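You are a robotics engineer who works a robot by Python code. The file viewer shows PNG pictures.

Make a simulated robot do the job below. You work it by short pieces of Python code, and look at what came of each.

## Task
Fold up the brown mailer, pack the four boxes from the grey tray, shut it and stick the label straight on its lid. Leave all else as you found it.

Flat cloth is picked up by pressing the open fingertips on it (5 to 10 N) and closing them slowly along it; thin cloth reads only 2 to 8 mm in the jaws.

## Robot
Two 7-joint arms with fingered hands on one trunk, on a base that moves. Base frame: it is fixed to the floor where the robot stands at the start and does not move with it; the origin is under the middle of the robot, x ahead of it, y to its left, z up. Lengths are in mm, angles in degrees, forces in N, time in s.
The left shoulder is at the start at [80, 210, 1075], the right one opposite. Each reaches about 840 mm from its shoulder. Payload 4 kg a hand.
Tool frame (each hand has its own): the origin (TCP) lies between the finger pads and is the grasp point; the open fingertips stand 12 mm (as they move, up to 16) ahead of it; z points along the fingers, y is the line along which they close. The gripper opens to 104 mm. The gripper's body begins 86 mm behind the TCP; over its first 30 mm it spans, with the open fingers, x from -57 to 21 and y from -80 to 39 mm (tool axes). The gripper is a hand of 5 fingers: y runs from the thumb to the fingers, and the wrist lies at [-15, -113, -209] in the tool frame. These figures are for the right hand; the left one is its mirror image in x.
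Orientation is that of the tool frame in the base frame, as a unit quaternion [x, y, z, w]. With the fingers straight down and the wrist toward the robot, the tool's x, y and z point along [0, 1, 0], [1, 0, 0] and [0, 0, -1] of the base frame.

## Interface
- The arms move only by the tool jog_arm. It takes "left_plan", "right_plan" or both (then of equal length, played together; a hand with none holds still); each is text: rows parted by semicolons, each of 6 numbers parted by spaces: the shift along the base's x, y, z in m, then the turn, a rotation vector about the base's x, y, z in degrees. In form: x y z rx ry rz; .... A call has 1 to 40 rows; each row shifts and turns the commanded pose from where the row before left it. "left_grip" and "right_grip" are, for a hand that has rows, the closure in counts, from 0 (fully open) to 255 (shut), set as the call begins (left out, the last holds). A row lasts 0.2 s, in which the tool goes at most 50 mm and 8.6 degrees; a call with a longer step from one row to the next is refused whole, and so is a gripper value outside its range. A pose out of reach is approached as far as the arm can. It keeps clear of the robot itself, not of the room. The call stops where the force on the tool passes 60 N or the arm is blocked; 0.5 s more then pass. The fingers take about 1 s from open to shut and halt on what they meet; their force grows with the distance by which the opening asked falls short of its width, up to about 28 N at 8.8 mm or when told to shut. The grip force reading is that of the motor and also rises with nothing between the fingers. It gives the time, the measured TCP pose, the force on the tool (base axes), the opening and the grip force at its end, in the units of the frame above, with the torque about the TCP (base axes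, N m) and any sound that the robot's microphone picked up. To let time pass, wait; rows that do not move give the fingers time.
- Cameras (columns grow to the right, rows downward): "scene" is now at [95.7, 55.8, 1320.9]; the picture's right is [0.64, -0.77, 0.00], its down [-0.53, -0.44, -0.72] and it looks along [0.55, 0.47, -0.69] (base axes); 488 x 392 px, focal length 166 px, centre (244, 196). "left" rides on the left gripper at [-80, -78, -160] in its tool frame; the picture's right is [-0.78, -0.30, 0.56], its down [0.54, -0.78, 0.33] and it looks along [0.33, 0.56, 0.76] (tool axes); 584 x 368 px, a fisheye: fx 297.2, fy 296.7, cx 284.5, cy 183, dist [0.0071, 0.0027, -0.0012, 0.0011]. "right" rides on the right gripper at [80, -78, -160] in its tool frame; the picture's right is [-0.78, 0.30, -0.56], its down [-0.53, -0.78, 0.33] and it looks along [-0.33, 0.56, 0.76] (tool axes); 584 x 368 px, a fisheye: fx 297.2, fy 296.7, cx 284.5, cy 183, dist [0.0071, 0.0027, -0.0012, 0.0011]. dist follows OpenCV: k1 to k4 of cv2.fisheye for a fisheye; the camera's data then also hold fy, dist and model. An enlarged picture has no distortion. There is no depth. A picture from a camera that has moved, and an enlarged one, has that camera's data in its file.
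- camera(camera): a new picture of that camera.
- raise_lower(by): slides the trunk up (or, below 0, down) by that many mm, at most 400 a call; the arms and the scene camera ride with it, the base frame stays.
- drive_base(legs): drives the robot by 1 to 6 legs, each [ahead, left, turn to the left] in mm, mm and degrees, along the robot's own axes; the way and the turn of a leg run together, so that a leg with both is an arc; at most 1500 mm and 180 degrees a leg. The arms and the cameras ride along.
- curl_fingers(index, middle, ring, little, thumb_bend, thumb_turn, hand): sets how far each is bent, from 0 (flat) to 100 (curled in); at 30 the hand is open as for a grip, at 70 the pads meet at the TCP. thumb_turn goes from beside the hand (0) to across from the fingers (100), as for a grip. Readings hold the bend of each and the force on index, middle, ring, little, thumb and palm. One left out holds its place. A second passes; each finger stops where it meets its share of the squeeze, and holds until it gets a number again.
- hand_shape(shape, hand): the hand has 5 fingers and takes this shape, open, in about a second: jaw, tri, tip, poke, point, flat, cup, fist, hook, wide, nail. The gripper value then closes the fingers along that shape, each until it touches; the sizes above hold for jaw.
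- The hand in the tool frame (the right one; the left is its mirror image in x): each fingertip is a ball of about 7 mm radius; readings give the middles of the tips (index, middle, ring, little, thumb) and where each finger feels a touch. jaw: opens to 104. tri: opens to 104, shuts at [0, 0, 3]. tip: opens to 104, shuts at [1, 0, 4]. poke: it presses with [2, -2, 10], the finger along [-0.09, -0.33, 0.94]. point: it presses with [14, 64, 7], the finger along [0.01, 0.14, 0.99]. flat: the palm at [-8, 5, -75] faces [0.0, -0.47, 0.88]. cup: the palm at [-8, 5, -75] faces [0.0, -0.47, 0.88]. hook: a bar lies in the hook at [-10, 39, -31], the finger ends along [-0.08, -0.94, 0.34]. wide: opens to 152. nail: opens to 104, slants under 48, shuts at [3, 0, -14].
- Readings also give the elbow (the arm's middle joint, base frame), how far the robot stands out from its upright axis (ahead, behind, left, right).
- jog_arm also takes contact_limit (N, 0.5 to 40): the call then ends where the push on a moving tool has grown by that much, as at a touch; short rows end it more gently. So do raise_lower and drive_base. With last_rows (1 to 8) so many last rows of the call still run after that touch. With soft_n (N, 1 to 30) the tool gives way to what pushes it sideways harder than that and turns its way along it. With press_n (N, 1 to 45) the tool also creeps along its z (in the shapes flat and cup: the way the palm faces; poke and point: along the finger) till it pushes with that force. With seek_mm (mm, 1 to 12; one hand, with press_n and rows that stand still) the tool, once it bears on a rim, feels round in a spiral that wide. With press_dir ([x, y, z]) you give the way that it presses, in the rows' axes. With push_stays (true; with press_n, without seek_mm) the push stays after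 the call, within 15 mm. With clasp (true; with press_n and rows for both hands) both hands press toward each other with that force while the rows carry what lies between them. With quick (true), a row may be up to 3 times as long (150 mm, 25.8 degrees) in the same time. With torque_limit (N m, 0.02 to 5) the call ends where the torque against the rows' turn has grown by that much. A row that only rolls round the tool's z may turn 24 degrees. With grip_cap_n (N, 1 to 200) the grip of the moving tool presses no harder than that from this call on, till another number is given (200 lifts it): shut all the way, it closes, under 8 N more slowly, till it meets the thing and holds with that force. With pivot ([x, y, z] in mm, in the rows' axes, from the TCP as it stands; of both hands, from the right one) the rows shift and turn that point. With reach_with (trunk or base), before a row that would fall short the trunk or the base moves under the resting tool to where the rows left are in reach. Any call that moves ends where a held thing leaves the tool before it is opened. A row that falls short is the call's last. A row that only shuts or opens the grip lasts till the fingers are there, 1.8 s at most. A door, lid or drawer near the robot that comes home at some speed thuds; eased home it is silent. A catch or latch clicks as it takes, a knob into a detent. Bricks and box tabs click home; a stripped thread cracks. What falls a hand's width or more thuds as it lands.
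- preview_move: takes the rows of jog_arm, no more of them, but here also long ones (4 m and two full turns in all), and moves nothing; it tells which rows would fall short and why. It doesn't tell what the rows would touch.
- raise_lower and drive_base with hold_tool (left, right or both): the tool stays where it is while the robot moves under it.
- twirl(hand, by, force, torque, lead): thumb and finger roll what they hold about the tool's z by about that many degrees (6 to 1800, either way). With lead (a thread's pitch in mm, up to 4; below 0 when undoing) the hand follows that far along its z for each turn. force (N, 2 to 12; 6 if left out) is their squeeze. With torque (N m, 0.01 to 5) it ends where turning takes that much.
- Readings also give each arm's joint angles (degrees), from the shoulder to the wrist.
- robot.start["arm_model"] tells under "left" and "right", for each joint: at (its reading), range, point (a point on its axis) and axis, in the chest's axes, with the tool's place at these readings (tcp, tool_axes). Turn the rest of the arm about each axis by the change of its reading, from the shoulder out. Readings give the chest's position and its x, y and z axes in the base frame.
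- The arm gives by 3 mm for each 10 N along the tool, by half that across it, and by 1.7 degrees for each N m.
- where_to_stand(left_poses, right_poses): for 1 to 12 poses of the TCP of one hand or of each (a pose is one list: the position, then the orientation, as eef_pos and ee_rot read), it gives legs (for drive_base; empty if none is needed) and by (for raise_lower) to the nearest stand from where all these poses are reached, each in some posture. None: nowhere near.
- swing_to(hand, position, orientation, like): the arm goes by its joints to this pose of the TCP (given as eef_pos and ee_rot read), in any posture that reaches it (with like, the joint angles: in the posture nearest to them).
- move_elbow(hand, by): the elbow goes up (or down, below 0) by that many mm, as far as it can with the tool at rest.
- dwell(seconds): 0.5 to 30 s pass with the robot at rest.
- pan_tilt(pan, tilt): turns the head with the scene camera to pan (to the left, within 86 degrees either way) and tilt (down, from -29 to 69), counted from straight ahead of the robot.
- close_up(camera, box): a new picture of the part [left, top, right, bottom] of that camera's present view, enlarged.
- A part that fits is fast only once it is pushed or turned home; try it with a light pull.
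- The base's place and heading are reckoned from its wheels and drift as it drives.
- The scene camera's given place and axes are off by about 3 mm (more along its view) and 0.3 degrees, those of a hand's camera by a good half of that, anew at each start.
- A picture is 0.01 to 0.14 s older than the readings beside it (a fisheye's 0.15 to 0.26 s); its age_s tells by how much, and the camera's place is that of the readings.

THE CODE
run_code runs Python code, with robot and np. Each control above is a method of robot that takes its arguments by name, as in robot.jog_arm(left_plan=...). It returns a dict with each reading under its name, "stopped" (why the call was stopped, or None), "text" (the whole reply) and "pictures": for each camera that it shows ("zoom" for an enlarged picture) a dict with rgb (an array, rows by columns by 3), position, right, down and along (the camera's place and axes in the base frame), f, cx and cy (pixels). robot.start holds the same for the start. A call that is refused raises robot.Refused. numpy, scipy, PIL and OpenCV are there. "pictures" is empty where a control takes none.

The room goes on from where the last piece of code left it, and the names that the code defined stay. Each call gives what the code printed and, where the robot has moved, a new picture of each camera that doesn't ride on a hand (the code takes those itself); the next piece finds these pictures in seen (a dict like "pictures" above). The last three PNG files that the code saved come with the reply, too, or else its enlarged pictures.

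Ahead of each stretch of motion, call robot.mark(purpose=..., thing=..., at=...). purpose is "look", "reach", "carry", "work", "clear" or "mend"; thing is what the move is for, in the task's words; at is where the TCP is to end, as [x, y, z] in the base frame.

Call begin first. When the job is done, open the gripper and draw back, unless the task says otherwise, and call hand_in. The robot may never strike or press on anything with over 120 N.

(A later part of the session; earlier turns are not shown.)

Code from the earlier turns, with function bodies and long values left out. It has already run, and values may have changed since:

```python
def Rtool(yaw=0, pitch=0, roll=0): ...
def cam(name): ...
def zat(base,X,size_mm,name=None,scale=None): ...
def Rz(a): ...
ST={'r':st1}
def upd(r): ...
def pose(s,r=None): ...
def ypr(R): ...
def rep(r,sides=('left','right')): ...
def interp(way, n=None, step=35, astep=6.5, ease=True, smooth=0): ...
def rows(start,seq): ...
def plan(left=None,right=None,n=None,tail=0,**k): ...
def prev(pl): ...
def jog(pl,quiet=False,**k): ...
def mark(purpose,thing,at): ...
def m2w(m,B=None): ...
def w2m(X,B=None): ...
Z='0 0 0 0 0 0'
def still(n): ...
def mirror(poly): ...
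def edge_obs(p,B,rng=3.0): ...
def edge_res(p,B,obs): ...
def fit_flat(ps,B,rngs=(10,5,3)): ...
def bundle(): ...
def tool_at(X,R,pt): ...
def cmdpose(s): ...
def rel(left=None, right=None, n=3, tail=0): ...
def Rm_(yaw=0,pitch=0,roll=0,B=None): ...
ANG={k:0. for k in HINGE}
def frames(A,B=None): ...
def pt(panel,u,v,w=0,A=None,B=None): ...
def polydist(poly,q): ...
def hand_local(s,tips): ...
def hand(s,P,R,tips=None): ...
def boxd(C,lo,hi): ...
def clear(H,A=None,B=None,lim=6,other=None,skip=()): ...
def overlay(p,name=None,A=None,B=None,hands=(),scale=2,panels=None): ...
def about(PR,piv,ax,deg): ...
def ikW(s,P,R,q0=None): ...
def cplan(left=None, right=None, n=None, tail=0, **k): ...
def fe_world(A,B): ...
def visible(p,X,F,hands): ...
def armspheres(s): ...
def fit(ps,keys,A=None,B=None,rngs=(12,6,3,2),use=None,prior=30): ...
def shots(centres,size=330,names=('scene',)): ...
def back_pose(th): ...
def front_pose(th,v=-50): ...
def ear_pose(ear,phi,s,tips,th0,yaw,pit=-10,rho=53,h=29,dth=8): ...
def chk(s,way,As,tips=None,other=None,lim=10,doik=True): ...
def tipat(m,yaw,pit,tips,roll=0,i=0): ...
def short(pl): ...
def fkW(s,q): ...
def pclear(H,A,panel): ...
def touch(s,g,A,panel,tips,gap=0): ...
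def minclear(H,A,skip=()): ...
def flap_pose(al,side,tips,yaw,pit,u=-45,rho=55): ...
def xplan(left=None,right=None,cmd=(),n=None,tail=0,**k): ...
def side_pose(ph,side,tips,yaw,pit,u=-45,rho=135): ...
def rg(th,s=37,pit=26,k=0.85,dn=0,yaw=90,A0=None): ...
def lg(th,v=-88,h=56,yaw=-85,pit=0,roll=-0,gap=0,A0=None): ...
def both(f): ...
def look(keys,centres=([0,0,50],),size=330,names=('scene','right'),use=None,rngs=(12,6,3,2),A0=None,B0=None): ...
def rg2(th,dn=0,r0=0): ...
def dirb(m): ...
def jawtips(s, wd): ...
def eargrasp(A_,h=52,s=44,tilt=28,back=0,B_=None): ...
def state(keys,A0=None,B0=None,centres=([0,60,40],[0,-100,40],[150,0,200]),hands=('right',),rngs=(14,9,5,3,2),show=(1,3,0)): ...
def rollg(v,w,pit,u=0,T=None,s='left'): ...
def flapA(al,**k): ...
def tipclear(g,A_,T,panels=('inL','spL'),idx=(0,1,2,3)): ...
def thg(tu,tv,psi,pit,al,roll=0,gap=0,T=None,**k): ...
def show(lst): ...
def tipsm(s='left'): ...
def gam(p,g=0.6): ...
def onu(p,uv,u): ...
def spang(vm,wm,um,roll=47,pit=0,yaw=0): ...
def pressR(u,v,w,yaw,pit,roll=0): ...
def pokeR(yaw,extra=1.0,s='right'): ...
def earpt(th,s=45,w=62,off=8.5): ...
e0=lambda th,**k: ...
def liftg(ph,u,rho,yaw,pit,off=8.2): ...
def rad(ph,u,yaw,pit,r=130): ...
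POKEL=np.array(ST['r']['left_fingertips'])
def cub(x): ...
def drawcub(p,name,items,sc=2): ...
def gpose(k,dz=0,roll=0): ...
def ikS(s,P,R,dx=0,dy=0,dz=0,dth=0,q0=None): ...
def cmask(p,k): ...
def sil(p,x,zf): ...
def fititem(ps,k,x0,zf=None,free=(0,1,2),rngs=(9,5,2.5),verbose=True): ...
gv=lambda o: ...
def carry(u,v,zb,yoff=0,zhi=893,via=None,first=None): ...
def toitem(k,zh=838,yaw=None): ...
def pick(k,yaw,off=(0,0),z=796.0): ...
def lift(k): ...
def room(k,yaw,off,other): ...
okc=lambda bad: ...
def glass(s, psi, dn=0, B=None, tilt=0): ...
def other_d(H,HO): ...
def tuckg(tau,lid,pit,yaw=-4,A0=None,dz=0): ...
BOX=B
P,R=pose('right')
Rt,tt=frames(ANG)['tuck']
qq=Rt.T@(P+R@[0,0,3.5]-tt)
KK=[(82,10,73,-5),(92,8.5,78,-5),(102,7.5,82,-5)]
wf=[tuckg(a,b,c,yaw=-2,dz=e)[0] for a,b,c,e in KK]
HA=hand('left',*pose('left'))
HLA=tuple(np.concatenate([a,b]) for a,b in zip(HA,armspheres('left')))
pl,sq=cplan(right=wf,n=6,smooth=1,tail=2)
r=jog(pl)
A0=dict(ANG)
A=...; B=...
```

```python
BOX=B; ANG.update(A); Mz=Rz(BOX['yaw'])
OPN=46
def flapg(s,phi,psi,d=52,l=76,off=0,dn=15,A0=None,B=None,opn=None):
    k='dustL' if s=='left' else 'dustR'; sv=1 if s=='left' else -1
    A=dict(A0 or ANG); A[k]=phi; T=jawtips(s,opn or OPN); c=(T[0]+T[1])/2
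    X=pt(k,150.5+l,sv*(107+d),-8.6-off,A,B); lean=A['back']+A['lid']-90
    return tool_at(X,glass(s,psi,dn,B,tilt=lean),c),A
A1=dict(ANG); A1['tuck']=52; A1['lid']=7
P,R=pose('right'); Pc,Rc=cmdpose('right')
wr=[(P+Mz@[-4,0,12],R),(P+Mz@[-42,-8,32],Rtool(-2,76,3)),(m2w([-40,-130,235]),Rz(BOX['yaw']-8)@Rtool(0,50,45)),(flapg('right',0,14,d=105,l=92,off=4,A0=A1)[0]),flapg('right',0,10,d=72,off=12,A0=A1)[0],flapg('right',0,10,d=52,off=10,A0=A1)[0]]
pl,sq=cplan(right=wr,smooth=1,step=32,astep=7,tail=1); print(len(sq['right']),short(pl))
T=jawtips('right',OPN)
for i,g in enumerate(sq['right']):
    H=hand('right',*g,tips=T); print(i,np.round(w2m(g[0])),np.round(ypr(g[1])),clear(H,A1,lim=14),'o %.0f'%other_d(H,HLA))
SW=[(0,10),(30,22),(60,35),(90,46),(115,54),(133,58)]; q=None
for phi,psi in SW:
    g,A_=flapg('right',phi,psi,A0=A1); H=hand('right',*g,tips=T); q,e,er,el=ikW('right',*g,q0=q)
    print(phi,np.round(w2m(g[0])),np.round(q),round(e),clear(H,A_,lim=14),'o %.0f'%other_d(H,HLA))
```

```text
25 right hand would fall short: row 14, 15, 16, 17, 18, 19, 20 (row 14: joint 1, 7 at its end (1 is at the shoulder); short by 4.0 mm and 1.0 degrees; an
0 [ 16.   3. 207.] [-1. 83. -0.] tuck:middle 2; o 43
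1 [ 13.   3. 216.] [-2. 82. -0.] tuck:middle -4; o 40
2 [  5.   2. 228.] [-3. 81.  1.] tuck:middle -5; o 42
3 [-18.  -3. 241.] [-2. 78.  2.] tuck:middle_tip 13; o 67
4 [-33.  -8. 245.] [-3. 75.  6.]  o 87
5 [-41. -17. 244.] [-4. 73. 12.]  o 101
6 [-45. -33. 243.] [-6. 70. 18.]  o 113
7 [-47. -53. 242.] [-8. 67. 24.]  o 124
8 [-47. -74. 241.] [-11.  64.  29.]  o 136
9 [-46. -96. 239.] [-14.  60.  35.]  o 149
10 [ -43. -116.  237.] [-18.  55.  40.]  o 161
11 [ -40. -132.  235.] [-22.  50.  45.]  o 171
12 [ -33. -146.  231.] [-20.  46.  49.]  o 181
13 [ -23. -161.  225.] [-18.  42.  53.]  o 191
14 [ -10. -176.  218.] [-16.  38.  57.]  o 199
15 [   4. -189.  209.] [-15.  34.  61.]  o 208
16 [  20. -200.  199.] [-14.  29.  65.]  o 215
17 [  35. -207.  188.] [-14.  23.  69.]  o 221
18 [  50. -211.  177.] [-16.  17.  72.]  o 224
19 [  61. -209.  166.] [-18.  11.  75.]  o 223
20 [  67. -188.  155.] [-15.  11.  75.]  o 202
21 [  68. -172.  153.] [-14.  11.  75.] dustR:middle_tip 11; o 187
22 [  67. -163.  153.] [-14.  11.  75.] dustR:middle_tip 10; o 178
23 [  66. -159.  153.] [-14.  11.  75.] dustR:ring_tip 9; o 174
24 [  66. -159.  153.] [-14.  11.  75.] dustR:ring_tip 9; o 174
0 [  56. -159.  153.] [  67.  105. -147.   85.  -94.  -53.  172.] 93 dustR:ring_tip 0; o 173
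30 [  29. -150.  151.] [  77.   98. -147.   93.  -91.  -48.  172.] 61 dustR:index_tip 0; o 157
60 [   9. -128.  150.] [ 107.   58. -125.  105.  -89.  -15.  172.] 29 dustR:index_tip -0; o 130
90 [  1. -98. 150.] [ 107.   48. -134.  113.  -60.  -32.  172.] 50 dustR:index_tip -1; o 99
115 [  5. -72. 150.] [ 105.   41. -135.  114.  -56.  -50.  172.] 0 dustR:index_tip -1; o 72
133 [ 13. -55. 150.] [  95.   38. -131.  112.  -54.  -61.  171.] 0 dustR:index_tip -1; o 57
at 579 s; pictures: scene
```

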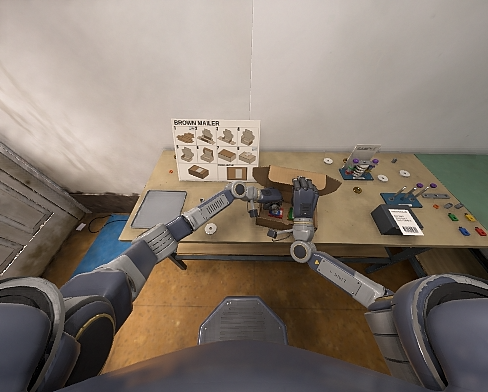

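```python
def chain(s,seq,q0=None,w=None):
    q=np.array(ST['r'][s+'_joint angles'],float) if q0 is None else q0; out=[]
    for g in seq:
        q,e,er,el=ikW(s,*g,q0=q); out.append((q.copy(),e,er))
    return out
wr=[(P+Mz@[-4,0,16],R),(P+Mz@[-42,-6,36],Rtool(-2,70,0)),(m2w([-45,-70,245]),Rtool(0,42,5)),(m2w([-10,-170,215]),Rtool(-5,20,38)),(flapg('right',0,10,d=100,l=90,off=6,dn=25,A0=A1)[0]),flapg('right',0,10,d=72,off=12,dn=20,A0=A1)[0],flapg('right',0,10,d=52,off=10,dn=20,A0=A1)[0]]
pl,sq=cplan(right=wr,smooth=1,step=34,astep=7.5,tail=1); print(len(sq['right']),short(pl))
for i,g in enumerate(sq['right']):
    H=hand('right',*g,tips=T); print(i,np.round(w2m(g[0])),np.round(ypr(g[1])),clear(H,A1,lim=14),'o %.0f'%other_d(H,HLA))
ws=[flapg('right',phi,psi,dn=20,A0=A1)[0] for phi,psi in SW]
p2={'right_plan':pl['right_plan']+'; '+rows(wr[-1],interp([wr[-1]]+ws,n=12,ease=False))}; print(short(p2))
print(robot.preview_move(**pl)['text'])
```

```text
23 every row is in reach
0 [ 16.   3. 207.] [-1. 83. -0.] tuck:middle 2; o 43
1 [ 13.   3. 219.] [-2. 83. -0.] tuck:middle -5; o 40
2 [  5.   2. 232.] [-3. 80.  0.] tuck:ring_tip -8; o 43
3 [-15.  -1. 244.] [-2. 75.  0.] tuck:middle_tip 11; o 70
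4 [-33.  -5. 249.] [-2. 68.  0.]  o 99
5 [-42. -18. 248.] [-1. 61.  2.]  o 114
6 [-46. -36. 247.] [-1. 54.  3.]  o 127
7 [-47. -57. 246.] [-0. 47.  4.]  o 141
8 [-44. -75. 244.] [ 0. 41.  7.]  o 153
9 [-39. -93. 241.] [ 0. 37. 13.]  o 162
10 [ -32. -113.  237.] [-0. 34. 19.]  o 173
11 [ -25. -132.  231.] [-1. 30. 25.]  o 185
12 [ -18. -151.  224.] [-3. 26. 31.]  o 196
13 [ -11. -168.  216.] [-5. 21. 37.]  o 206
14 [  -0. -182.  208.] [-7. 18. 44.]  o 213
15 [  19. -195.  196.] [-9. 16. 51.]  o 219
16 [  40. -204.  184.] [-12.  13.  57.]  o 223
17 [  58. -207.  170.] [-17.   8.  64.]  o 224
18 [  67. -193.  157.] [-18.   7.  68.]  o 208
19 [  68. -174.  154.] [-17.   8.  70.] dustR:index_tip 11; o 189
20 [  67. -163.  153.] [-17.   8.  70.] dustR:middle_tip 10; o 178
21 [  66. -159.  153.] [-17.   8.  70.] dustR:ring_tip 9; o 174
22 [  66. -159.  153.] [-17.   8.  70.] dustR:ring_tip 9; o 174
right hand would fall short: row 29 (row 29: joint 1 at its end (1 is at the shoulder); short by 10.0 mm and 4.0 degrees; another posture of the arm r
every row is in reach
right fingertips at the last pose, as now bent (base frame): [[628.0, 396.0, 940.0], [630.0, 392.0, 925.0], [630.0, 382.0, 910.0], [627.0, 365.0, 901.0], [616.0, 394.0, 934.0]]
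at 579 s; pictures: scene
```

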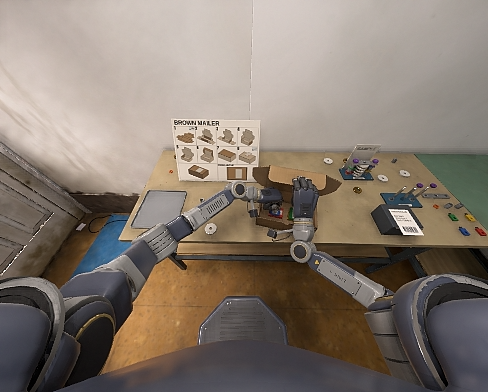

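```python
for dn,pe in ((20,40),(30,45),(30,35),(35,40),(40,35)):
    SW=[(0,10),(30,10+0.25*(pe-10)),(60,10+0.5*(pe-10)),(90,10+0.72*(pe-10)),(115,10+0.9*(pe-10)),(133,pe)]
    w2=wr[:4]+[flapg('right',0,10,d=100,l=90,off=6,dn=dn,A0=A1)[0],flapg('right',0,10,d=72,off=12,dn=dn,A0=A1)[0],flapg('right',0,10,d=52,off=10,dn=dn,A0=A1)[0]]
    pl,sq=cplan(right=w2,smooth=1,step=34,astep=7.5,tail=1)
    G=[flapg('right',phi,psi,dn=dn,A0=A1) for phi,psi in SW]
    p2={'right_plan':pl['right_plan']+'; '+rows(w2[-1],interp([w2[-1]]+[g[0] for g in G],n=12,ease=False))}; print(dn,pe,short(p2))
    print('   ',[clear(hand('right',*g,tips=T),A_,lim=8)+' o %.0f'%other_d(hand('right',*g,tips=T),HLA) for g,A_ in G])
```

```text
20 40 right hand would fall short: row 31 (row 31: joint 1 at its end (1 is at the shoulder); short by 5.0 mm and 1.0 degrees; another posture of the arm re
    ['dustR:middle_tip 0; o 173', 'dustR:index_tip -0; o 161', 'dustR:index_tip -1; o 139', 'dustR:index_tip -2; o 111', 'dustR:index_tip -2; o 85', 'dustR:index_tip -2; o 68']
30 45 every row is in reach
    ['dustR:middle_tip 0; o 172', 'dustR:index_tip -0; o 159', 'dustR:index_tip -2; o 136', 'dustR:index_tip -3; o 108', 'dustR:index_tip -3; o 81', 'dustR:index_tip -3; o 64']
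30 35 every row is in reach
    ['dustR:middle_tip 0; o 172', 'dustR:index_tip -1; o 162', 'dustR:index_tip -2; o 141', 'dustR:index_tip -3; o 114', 'dustR:index_tip -3; o 89', 'dustR:index_tip -3; o 72']
35 40 every row is in reach
    ['dustR:middle_tip -0; o 172', 'dustR:index_tip -1; o 160', 'dustR:index_tip -2; o 139', 'dustR:index_tip -3; o 111', 'dustR:index_tip -4; o 85', 'dustR:index_tip -4; o 68']
40 35 every row is in reach
    ['dustR:middle_tip -0; o 172', 'dustR:index_tip -1; o 161', 'dustR:index_tip -3; o 141', 'dustR:index_tip -4; o 114', 'dustR:index_tip -4; o 89', 'dustR:index_tip -4; o 72']
at 579 s; pictures: scene
```

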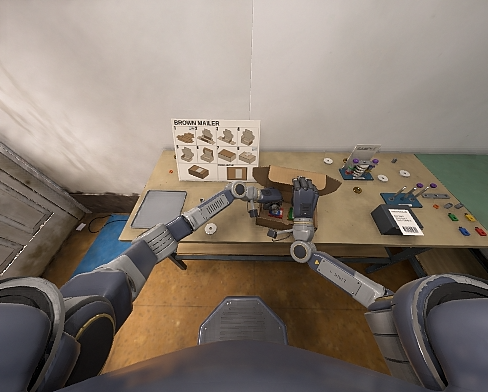

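```python
dn=30
w2=wr[:4]+[flapg('right',0,10,d=100,l=90,off=6,dn=dn,A0=A1)[0],flapg('right',0,10,d=72,off=12,dn=dn,A0=A1)[0],flapg('right',0,10,d=52,off=10,dn=dn,A0=A1)[0]]
pl,sq=cplan(right=w2,smooth=1,step=34,astep=7.5,tail=1)
mark('reach','right side flap of the mailer lid',w2[-1][0])
r=jog({'right_plan':Z+'; '+pl['right_plan']},right_grip=gv(OPN))
ps,A,B=state(['x','y','yaw','lid','tuck','back','dustR'],A0=A1,centres=([60,90,130],[60,-90,130],[60,0,220],[0,0,30]),hands=('right','left'),rngs=(14,9,5,3,2),show=(4,2))
tipsm('right')
```

```text
t 586.8 stopped: None
  right P [ 576.7 -122.4  936.6] ypr [-22.3   0.1  58.8] F [-0.3 -0.5  0.2] T [0.01 0.05 0.01] w 45.7 ff [0.0, 0.0, 0.0, 0.0, 0.1, 0.0] q [  83.   89. -125.   84.   21.   24.  129.] elb [ 154. -271. 1206.]
   left_still pressing with : 16
   left_touch : [[0.0, -3.3, 9.0], None, None, None, None]
   right joints allow a turn about the tool's z of : [20.0, -100.0]
fit: c [551.6  46.8 782. ] yaw -14.42 {'lid': 7.4, 'tuck': 50.0, 'back': 85.3, 'dustR': -0.2} med 0.55 {'front': 55, 'tuck': 94, 'dustL': 57, 'earBL': 1, 'outL': 10, 'inL': 6, 'base': 29, 'dustR': 72, 'earFR': 11, 'earBR': 9, 'outR': 14, 'inR': 57}
L  | R dustR:ring_tip 8;
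right tips m [[97.0, -154.0, 159.0], [96.0, -163.0, 144.0], [95.0, -175.0, 131.0], [95.0, -193.0, 125.0], [37.0, -150.0, 152.0]] touch []
at 587 s; pictures: scene, a.png, b.png
```

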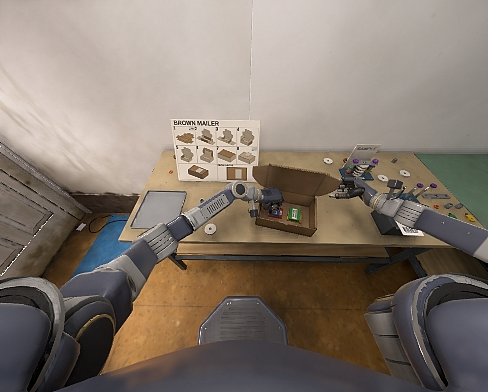

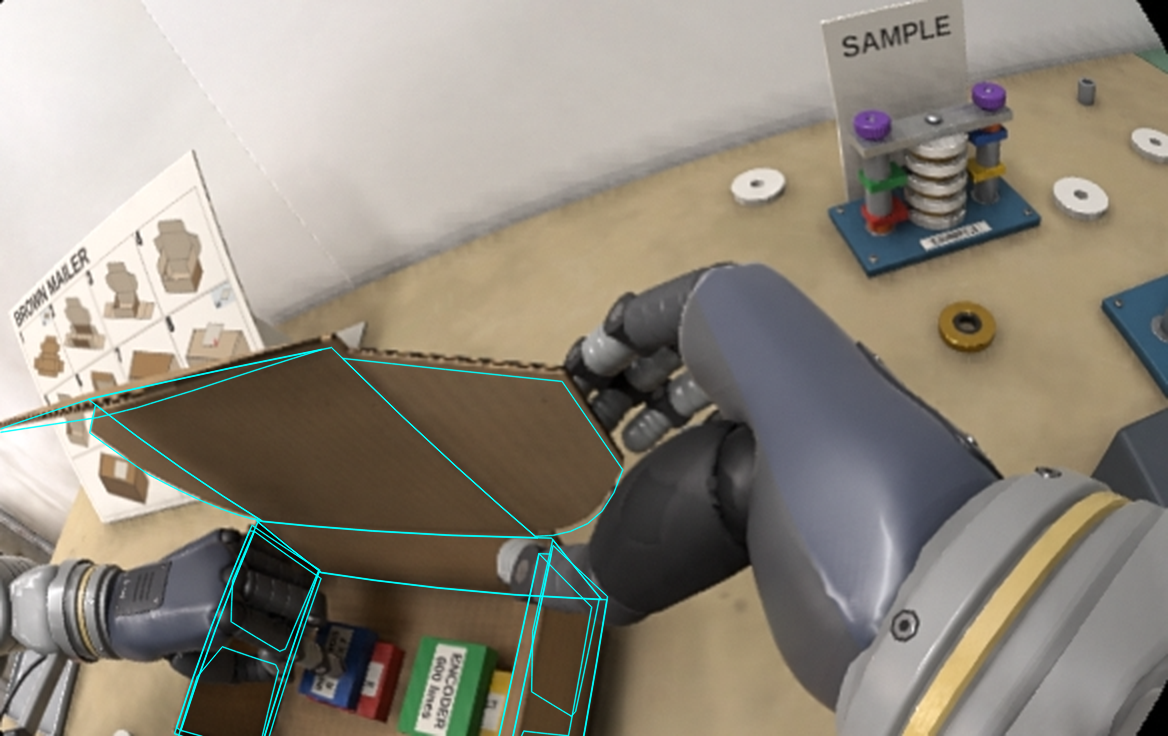

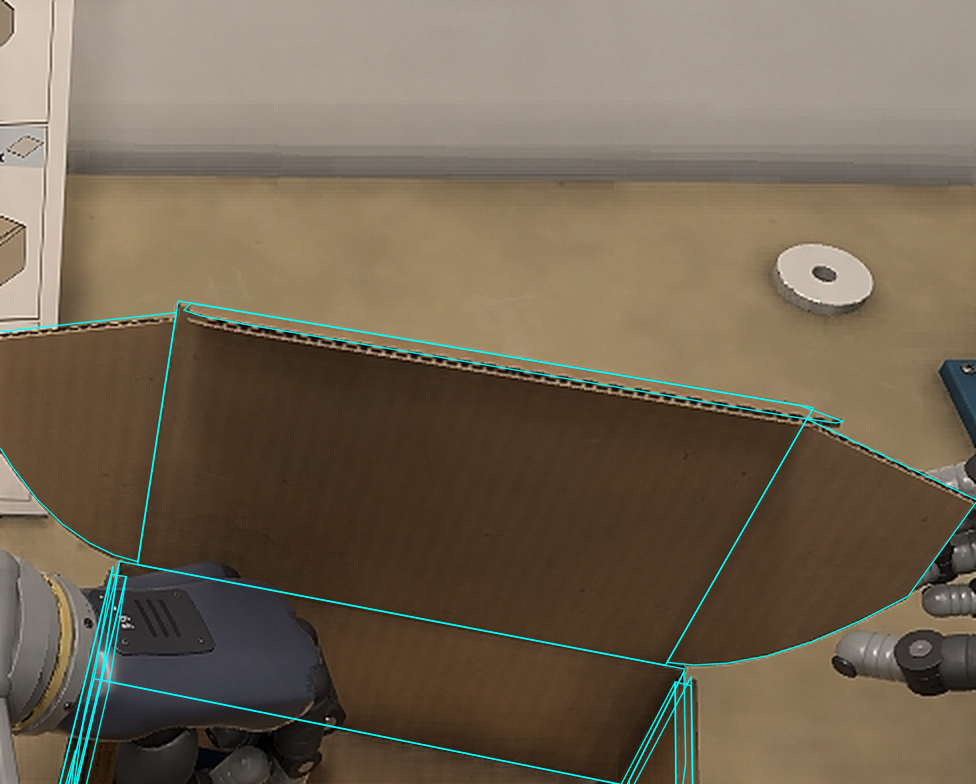

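```python
BOX=B; ANG.update(A); Mz=Rz(BOX['yaw']); pe=45
SW=[(0,10),(15,14),(30,19),(45,23),(60,27),(75,31),(90,35),(105,39),(118,42),(130,45)]
A2=dict(ANG); A2['lid']+=2
G=[flapg('right',phi,psi,dn=30,A0=A2 if phi>0 else ANG)[0] for phi,psi in SW]
pl,sq=cplan(right=G,n=15,smooth=1,tail=2); t=short(pl); print(t)
if 'every' in t:
    mark('work','right side flap of the mailer lid',G[-1][0])
    r=jog(pl); tipsm('right')
    A0=dict(A2); A0['dustR']=130
    ps,A,B=state(['x','y','yaw','lid','tuck','back','dustR'],A0=A0,centres=([60,90,130],[60,-90,130],[60,0,220],[0,0,30]),hands=('right','left'),rngs=(14,9,5,3,2),show=(4,5,1))
```

```text
every row is in reach
t 591.6 stopped: None
  right P [542.  -13.6 931.4] ypr [-51.9   8.9  63.5] F [-1.6 -0.   1.2] T [-0.02 -0.06 -0.03] w 44.5 ff [1.4, 0.0, 0.0, 0.0, 0.0, 0.0] q [  81.   66. -131.  119.  147.   62.   -7.] elb [ 161. -254. 1090.]
   left_mean force : [-2.37, 0.55, 17.03]
   left_still pressing with : 16
   left_touch : [[-1.9, -9.3, 6.5], None, None, None, None]
   right_mean force : [-0.86, -1.51, 0.13]
   right_touch : [[10.6, 29.9, 12.2], None, None, None, None]
   right joints allow a turn about the tool's z of : [10.0, -160.0]
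right tips m [[29.0, -76.0, 155.0], [26.0, -84.0, 141.0], [20.0, -92.0, 127.0], [10.0, -107.0, 119.0], [-14.0, -37.0, 145.0]] touch [[38.0, -71.0, 156.0], None, None, None, None]
fit: c [546.7  54.2 782. ] yaw -16.84 {'lid': 1.7, 'tuck': 48.5, 'back': 90.5, 'dustR': 144.2} med 0.42 {'front': 50, 'tuck': 100, 'dustL': 58, 'outL': 3, 'inL': 6, 'base': 30, 'dustR': 86, 'earFR': 3, 'outR': 11, 'inR': 31}
L  | R dustR:index_tip 3;
at 592 s; pictures: scene, a.png, b.png, c.png
```

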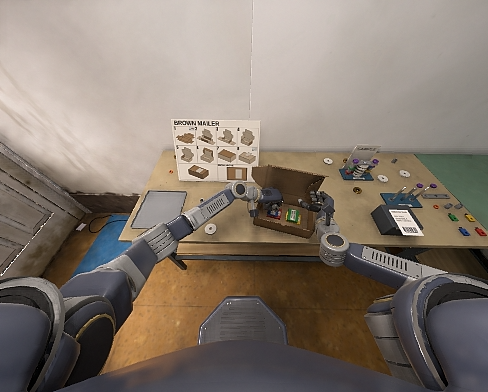

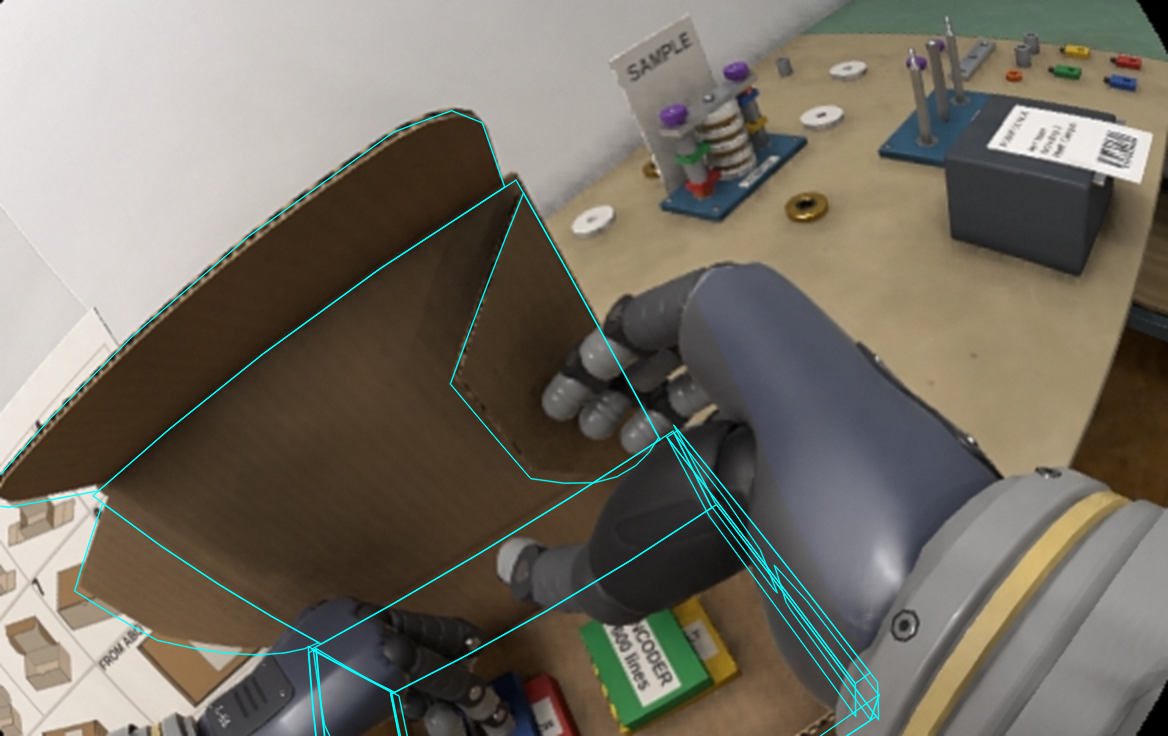

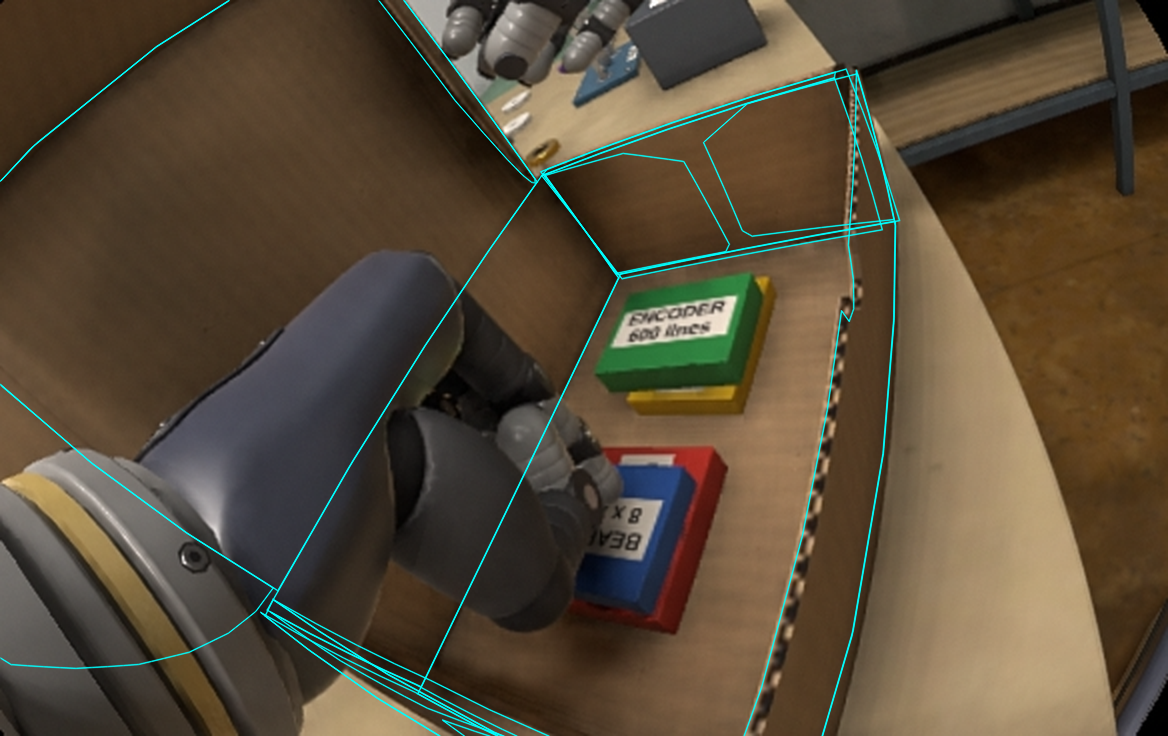

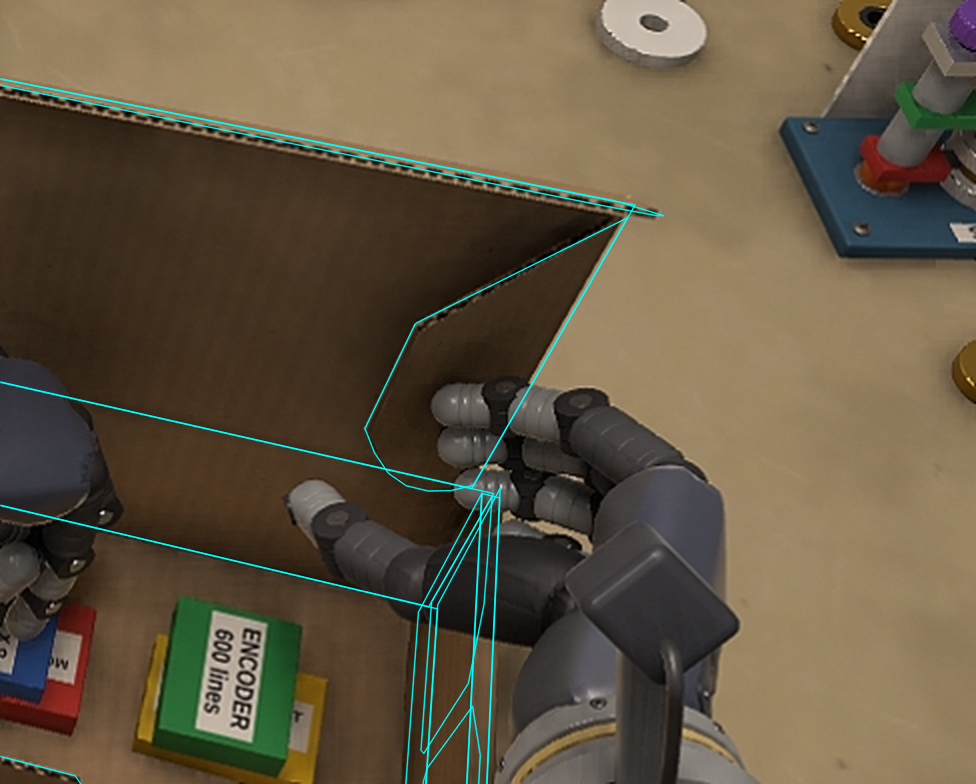

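```python
BOX=B; ANG.update(A); Mz=Rz(BOX['yaw'])
P,R=pose('right'); T=np.array(ST['r']['right_fingertips']); Rf,tf=frames(ANG)['dustR']; qf=Rf.T@(P+R@T[0]-tf); print(qf)
def flapi(phi,dl=0):
    A=dict(ANG); A['dustR']=phi; A['lid']+=dl
    return tool_at(pt('dustR',qf[0],qf[1],qf[2],A),R,T[0]),A
G=[flapi(155,-1),flapi(168,-3)]
HA=hand('left',*pose('left')); HLA=tuple(np.concatenate([a,b]) for a,b in zip(HA,armspheres('left')))
for g,A_ in G: H=hand('right',*g); print(np.round(g[0]-P),clear(H,A_,lim=12),'o %.0f'%other_d(H,HLA))
pl,sq=cplan(right=[g[0] for g in G],n=4,tail=2); print(short(pl))
zat(cam('left'),pose('left')[0],80,'c.png')
```

```text
[ 233.068 -147.961  -10.981]
[8. 3. 1.] dustR:index_tip 3; o 59
[20.  5.  2.] lid:middle 11; dustR:index_tip 3; o 54
every row is in reach
at 592 s; pictures: scene, c.png
```

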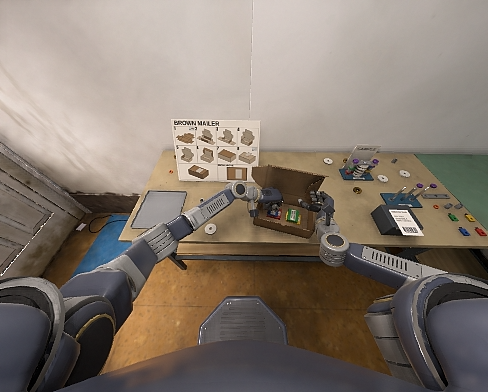

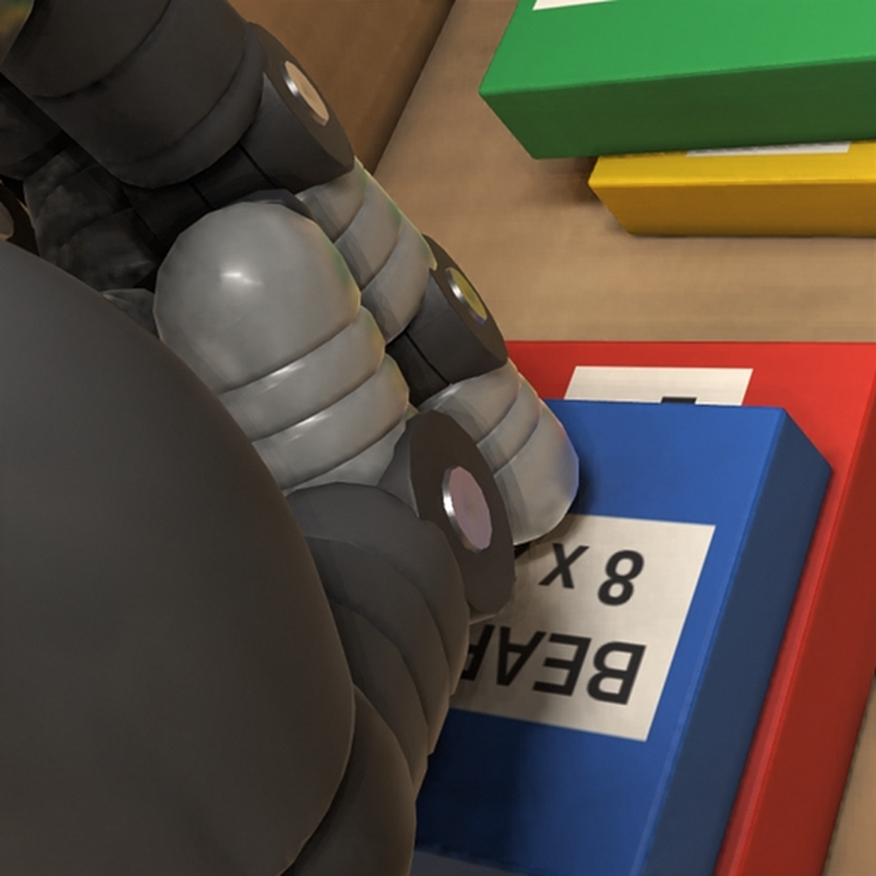

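```python
r=jog(pl); tipsm('right')
A0=dict(ANG); A0['dustR']=163; A0['lid']-=3
ps,A,B=state(['x','y','yaw','lid','tuck','back','dustR'],A0=A0,centres=([60,90,130],[60,-90,130],[60,0,220],[0,0,30]),hands=('right','left'),rngs=(14,9,5,3,2),show=(4,5,1))
```

```text
t 593.9 stopped: None
  right P [561.5  -6.8 933.8] ypr [-52.2   9.3  64.6] F [-0.7 -0.9  0.5] T [-0.03 -0.04 -0.02] w 45.1 ff [1.2, 0.0, 0.0, 0.1, 0.1, 0.0] q [  77.   64. -128.  116.  149.   62.   -8.] elb [ 177. -247. 1079.]
   left_mean force : [-2.91, 1.0, 16.45]
   left_still pressing with : 16
   left_touch : [[-2.7, -8.9, 7.1], None, None, None, None]
   right_mean force : [-0.73, -1.25, 0.09]
   right_touch : [[9.1, 30.6, 12.2], None, None, None, None]
   right joints allow a turn about the tool's z of : [10.0, -160.0]
right tips m [[57.0, -70.0, 157.0], [53.0, -76.0, 143.0], [47.0, -84.0, 129.0], [38.0, -100.0, 121.0], [12.0, -31.0, 148.0]] touch [[64.0, -64.0, 157.0], None, None, None, None]
fit: c [547.2  54.3 782. ] yaw -16.50 {'lid': 1.8, 'tuck': 49.8, 'back': 85.4, 'dustR': 154.8} med 0.38 {'front': 50, 'tuck': 100, 'dustL': 60, 'outL': 3, 'inL': 6, 'base': 30, 'dustR': 96, 'earFR': 1, 'earBR': 1, 'outR': 4, 'inR': 35}
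L  | R dustR:index_tip 3;
at 594 s; pictures: scene, a.png, b.png, c.png
```

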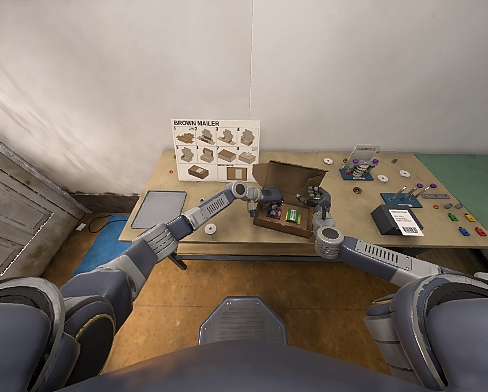

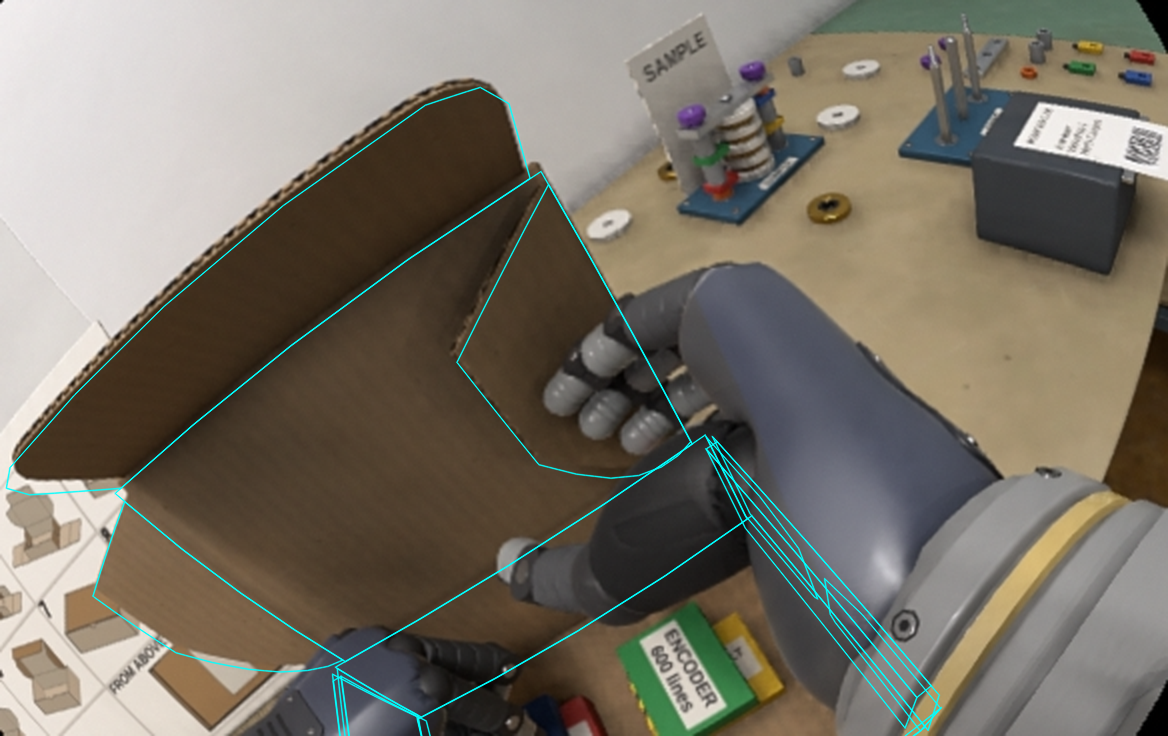

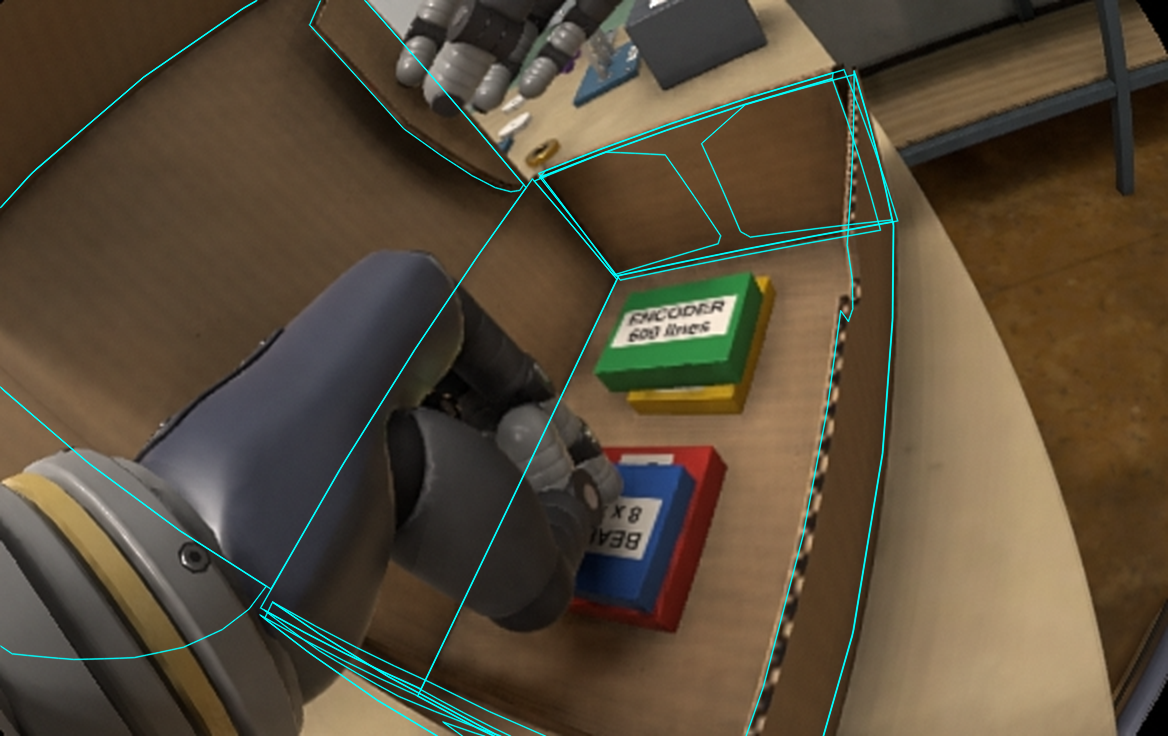

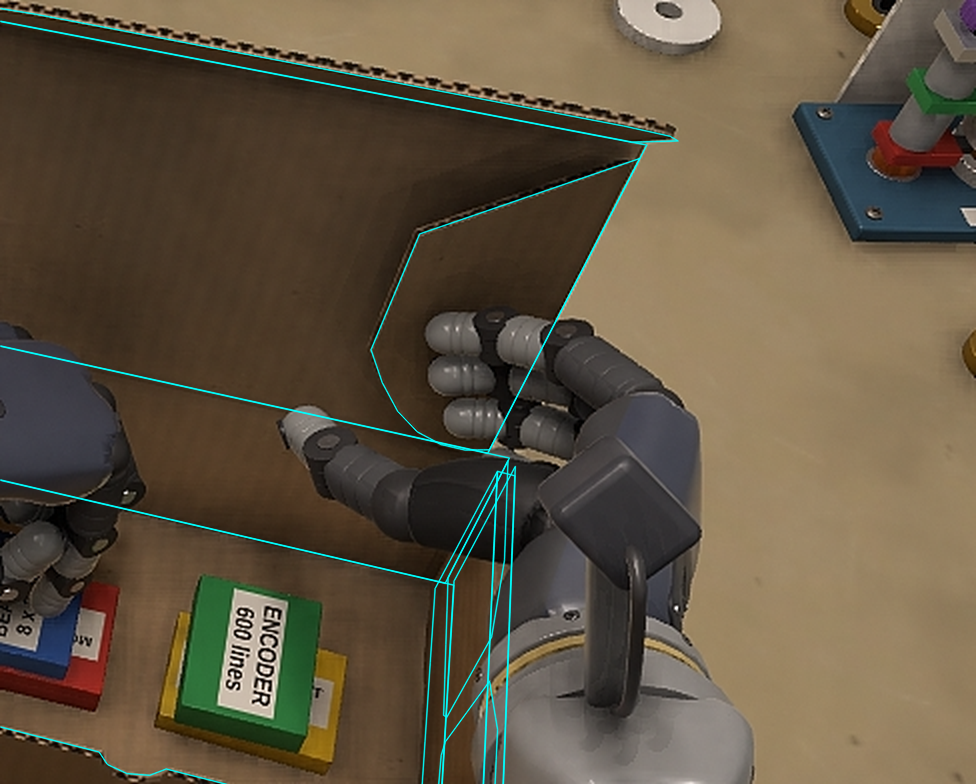

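```python
BOX=B; ANG.update(A); Mz=Rz(BOX['yaw'])
Pc,Rc=cmdpose('right')
pl,sq=cplan(right=[(Pc+Mz@[13,3,0],Rc)],n=3,tail=2)
r=jog(pl); tipsm('right')
A0=dict(ANG); A0['dustR']=166; A0['lid']-=2
ps,A,B=state(['x','y','yaw','lid','tuck','back','dustR'],A0=A0,centres=([60,90,130],[60,-90,130],[60,0,220],[0,0,30]),hands=('right','left'),rngs=(9,5,3,2),show=(4,5))
```

```text
t 595.5 stopped: None
  right P [576.9  -9.  933.4] ypr [-52.3   8.9  64.6] F [-1.7 -0.6 -0.9] T [-0.01  0.03 -0.03] w 44.1 ff [1.6, 0.1, 0.1, 0.0, 0.0, 0.0] q [  75.   64. -125.  114.  151.   61.   -8.] elb [ 187. -247. 1079.]
   left_mean force : [-2.77, 0.84, 16.83]
   left_still pressing with : 16
   left_touch : [[-2.4, -8.3, 5.8], None, None, None, None]
   right_mean force : [-1.67, -0.25, 0.12]
   right_touch : [[10.1, 31.0, 11.5], None, None, None, None]
   right joints allow a turn about the tool's z of : [10.0, -170.0]
right tips m [[72.0, -68.0, 157.0], [68.0, -74.0, 142.0], [62.0, -83.0, 129.0], [52.0, -98.0, 121.0], [26.0, -29.0, 147.0]] touch [[79.0, -63.0, 158.0], None, None, None, None]
fit: c [547.5  54.6 782. ] yaw -16.43 {'lid': 3.4, 'tuck': 48.7, 'back': 83.5, 'dustR': 167.7} med 0.38 {'front': 49, 'tuck': 99, 'dustL': 60, 'outL': 3, 'inL': 4, 'base': 25, 'dustR': 92, 'earFR': 1, 'earBR': 1, 'outR': 4, 'inR': 43}
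L  | R lid:index_tip 9; dustR:index_tip 1;
at 595 s; pictures: scene, a.png, b.png
```

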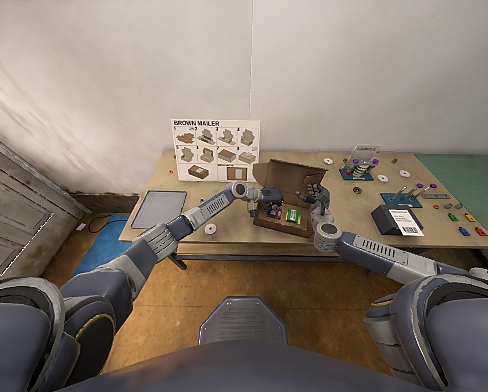

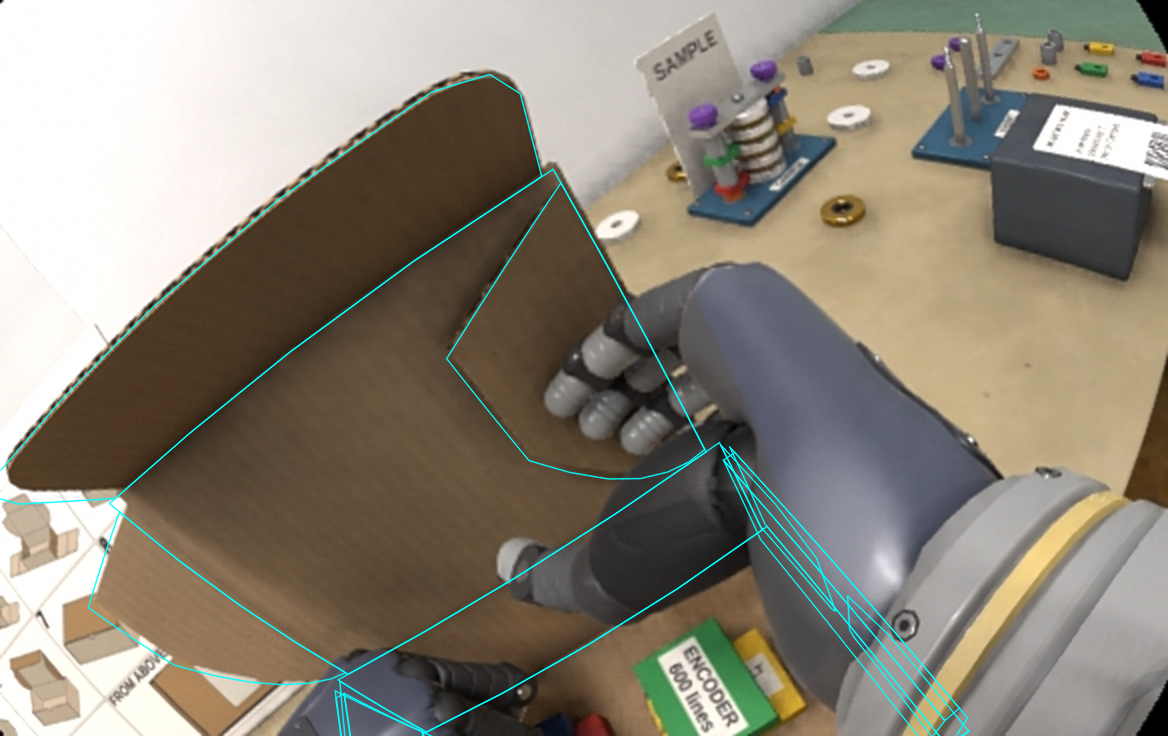

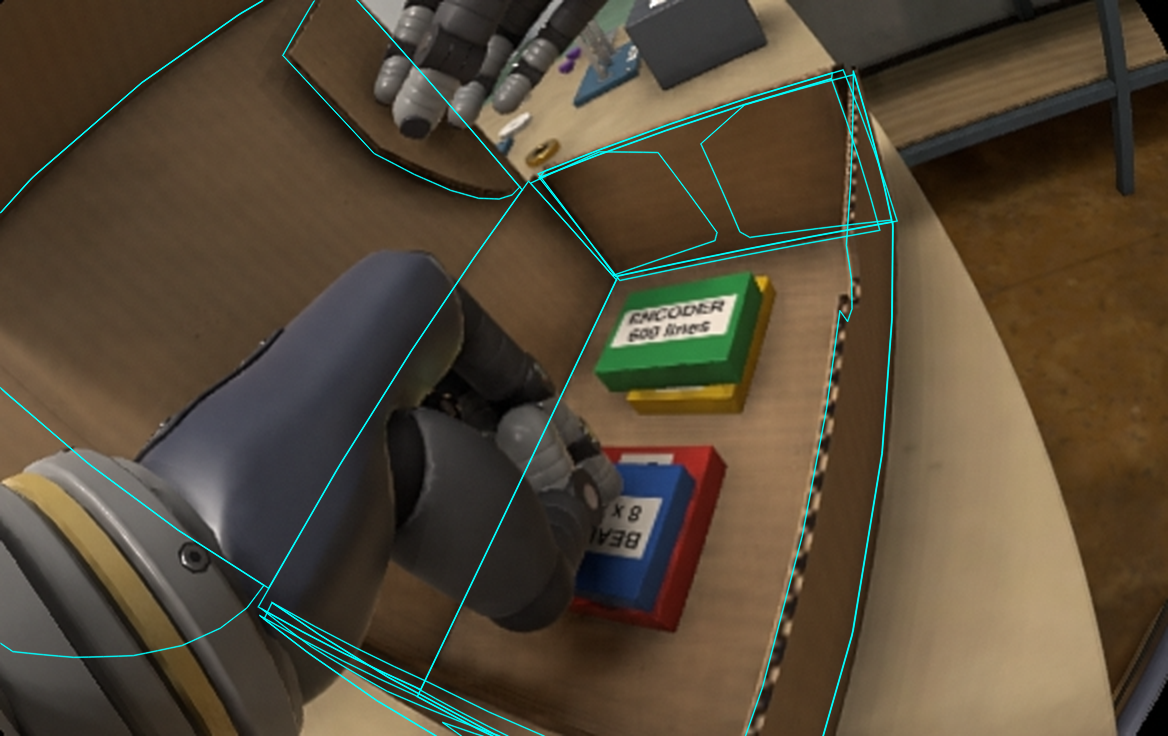

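```python
BOX=B; ANG.update(A); Mz=Rz(BOX['yaw'])
A1=dict(ANG); A1.update(dustR=88,back=85.5,lid=6)
zg=zat(cam('scene'),m2w([0,-40,25]),200); 
xg=fititem([zg,cam('left'),cam('right')],'green',np.r_[m2w([2,-45,0])[:2],BOX['yaw']+90,44.9,59.1,12.7],zf=793,free=(0,1,2,6)); print(np.round(w2m([xg[0],xg[1],xg[6]+12.7]),1))
def flapp(phi,psi,d=50,l=78,off=0,dn=25,A0=None,B=None):
    A=dict(A0 or ANG); A['dustL']=phi
    X=pt('dustL',150.5+l,107+d,-8.8-off,A,B); lean=A['back']+A['lid']-90
    return tool_at(X,glass('left',psi,dn,B,tilt=lean),POKEL[0]),A
TC=jawtips('right',0)
for ya,pit in ((15,8),(25,8),(35,8)):
    Ra=Rm_(ya,pit,0); GA=tool_at(m2w([2,-43,26+7.3]),Ra,[-3,0,4]); HA=hand('right',*GA,tips=TC)
    print(ya,np.round(ikW('right',*GA,q0=[20,40,-60,80,10,-75,45])[0]),clear(HA,A1,lim=20,skip=('base',)))
    o=[]
    for phi,psi in ((0,5),(45,15),(90,28),(130,40),(167,48)):
        g,A_=flapp(phi,psi,A0=A1); H=hand('left',*g,tips=POKEL); o.append('%d: %s o %.0f'%(phi,clear(H,A_,lim=8),other_d(H,HA)))
    print('    ',o)
```

```text
green [541.   12.2  73.1  44.9  59.1  12.7 796. ] n 72 med 0.48
[  5.8 -42.5  26.7]
15 [ 51.   2. -48. 107.   2. -63.  -1.] dustR:palm 14;
     ['0: dustL:index_tip 1; o 187', '45: dustL:index_tip 1; o 165', '90: dustL:index_tip 1; o 114', '130: dustL:index_tip 1; o 76', '167: dustL:index_tip 1; o 23']
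25 [ 53.   4. -46. 105.  14. -65. -16.] dustR:palm 15;
     ['0: dustL:index_tip 1; o 187', '45: dustL:index_tip 1; o 167', '90: dustL:index_tip 1; o 132', '130: dustL:index_tip 1; o 95', '167: dustL:index_tip 1; o 42']
35 [ 56.   7. -46. 103.  26. -68. -28.] dustR:palm 12;
     ['0: dustL:index_tip 1; o 186', '45: dustL:index_tip 1; o 167', '90: dustL:index_tip 1; o 131', '130: dustL:index_tip 1; o 100', '167: dustL:index_tip 1; o 64']
at 595 s; pictures: 1708_zoom.png
```

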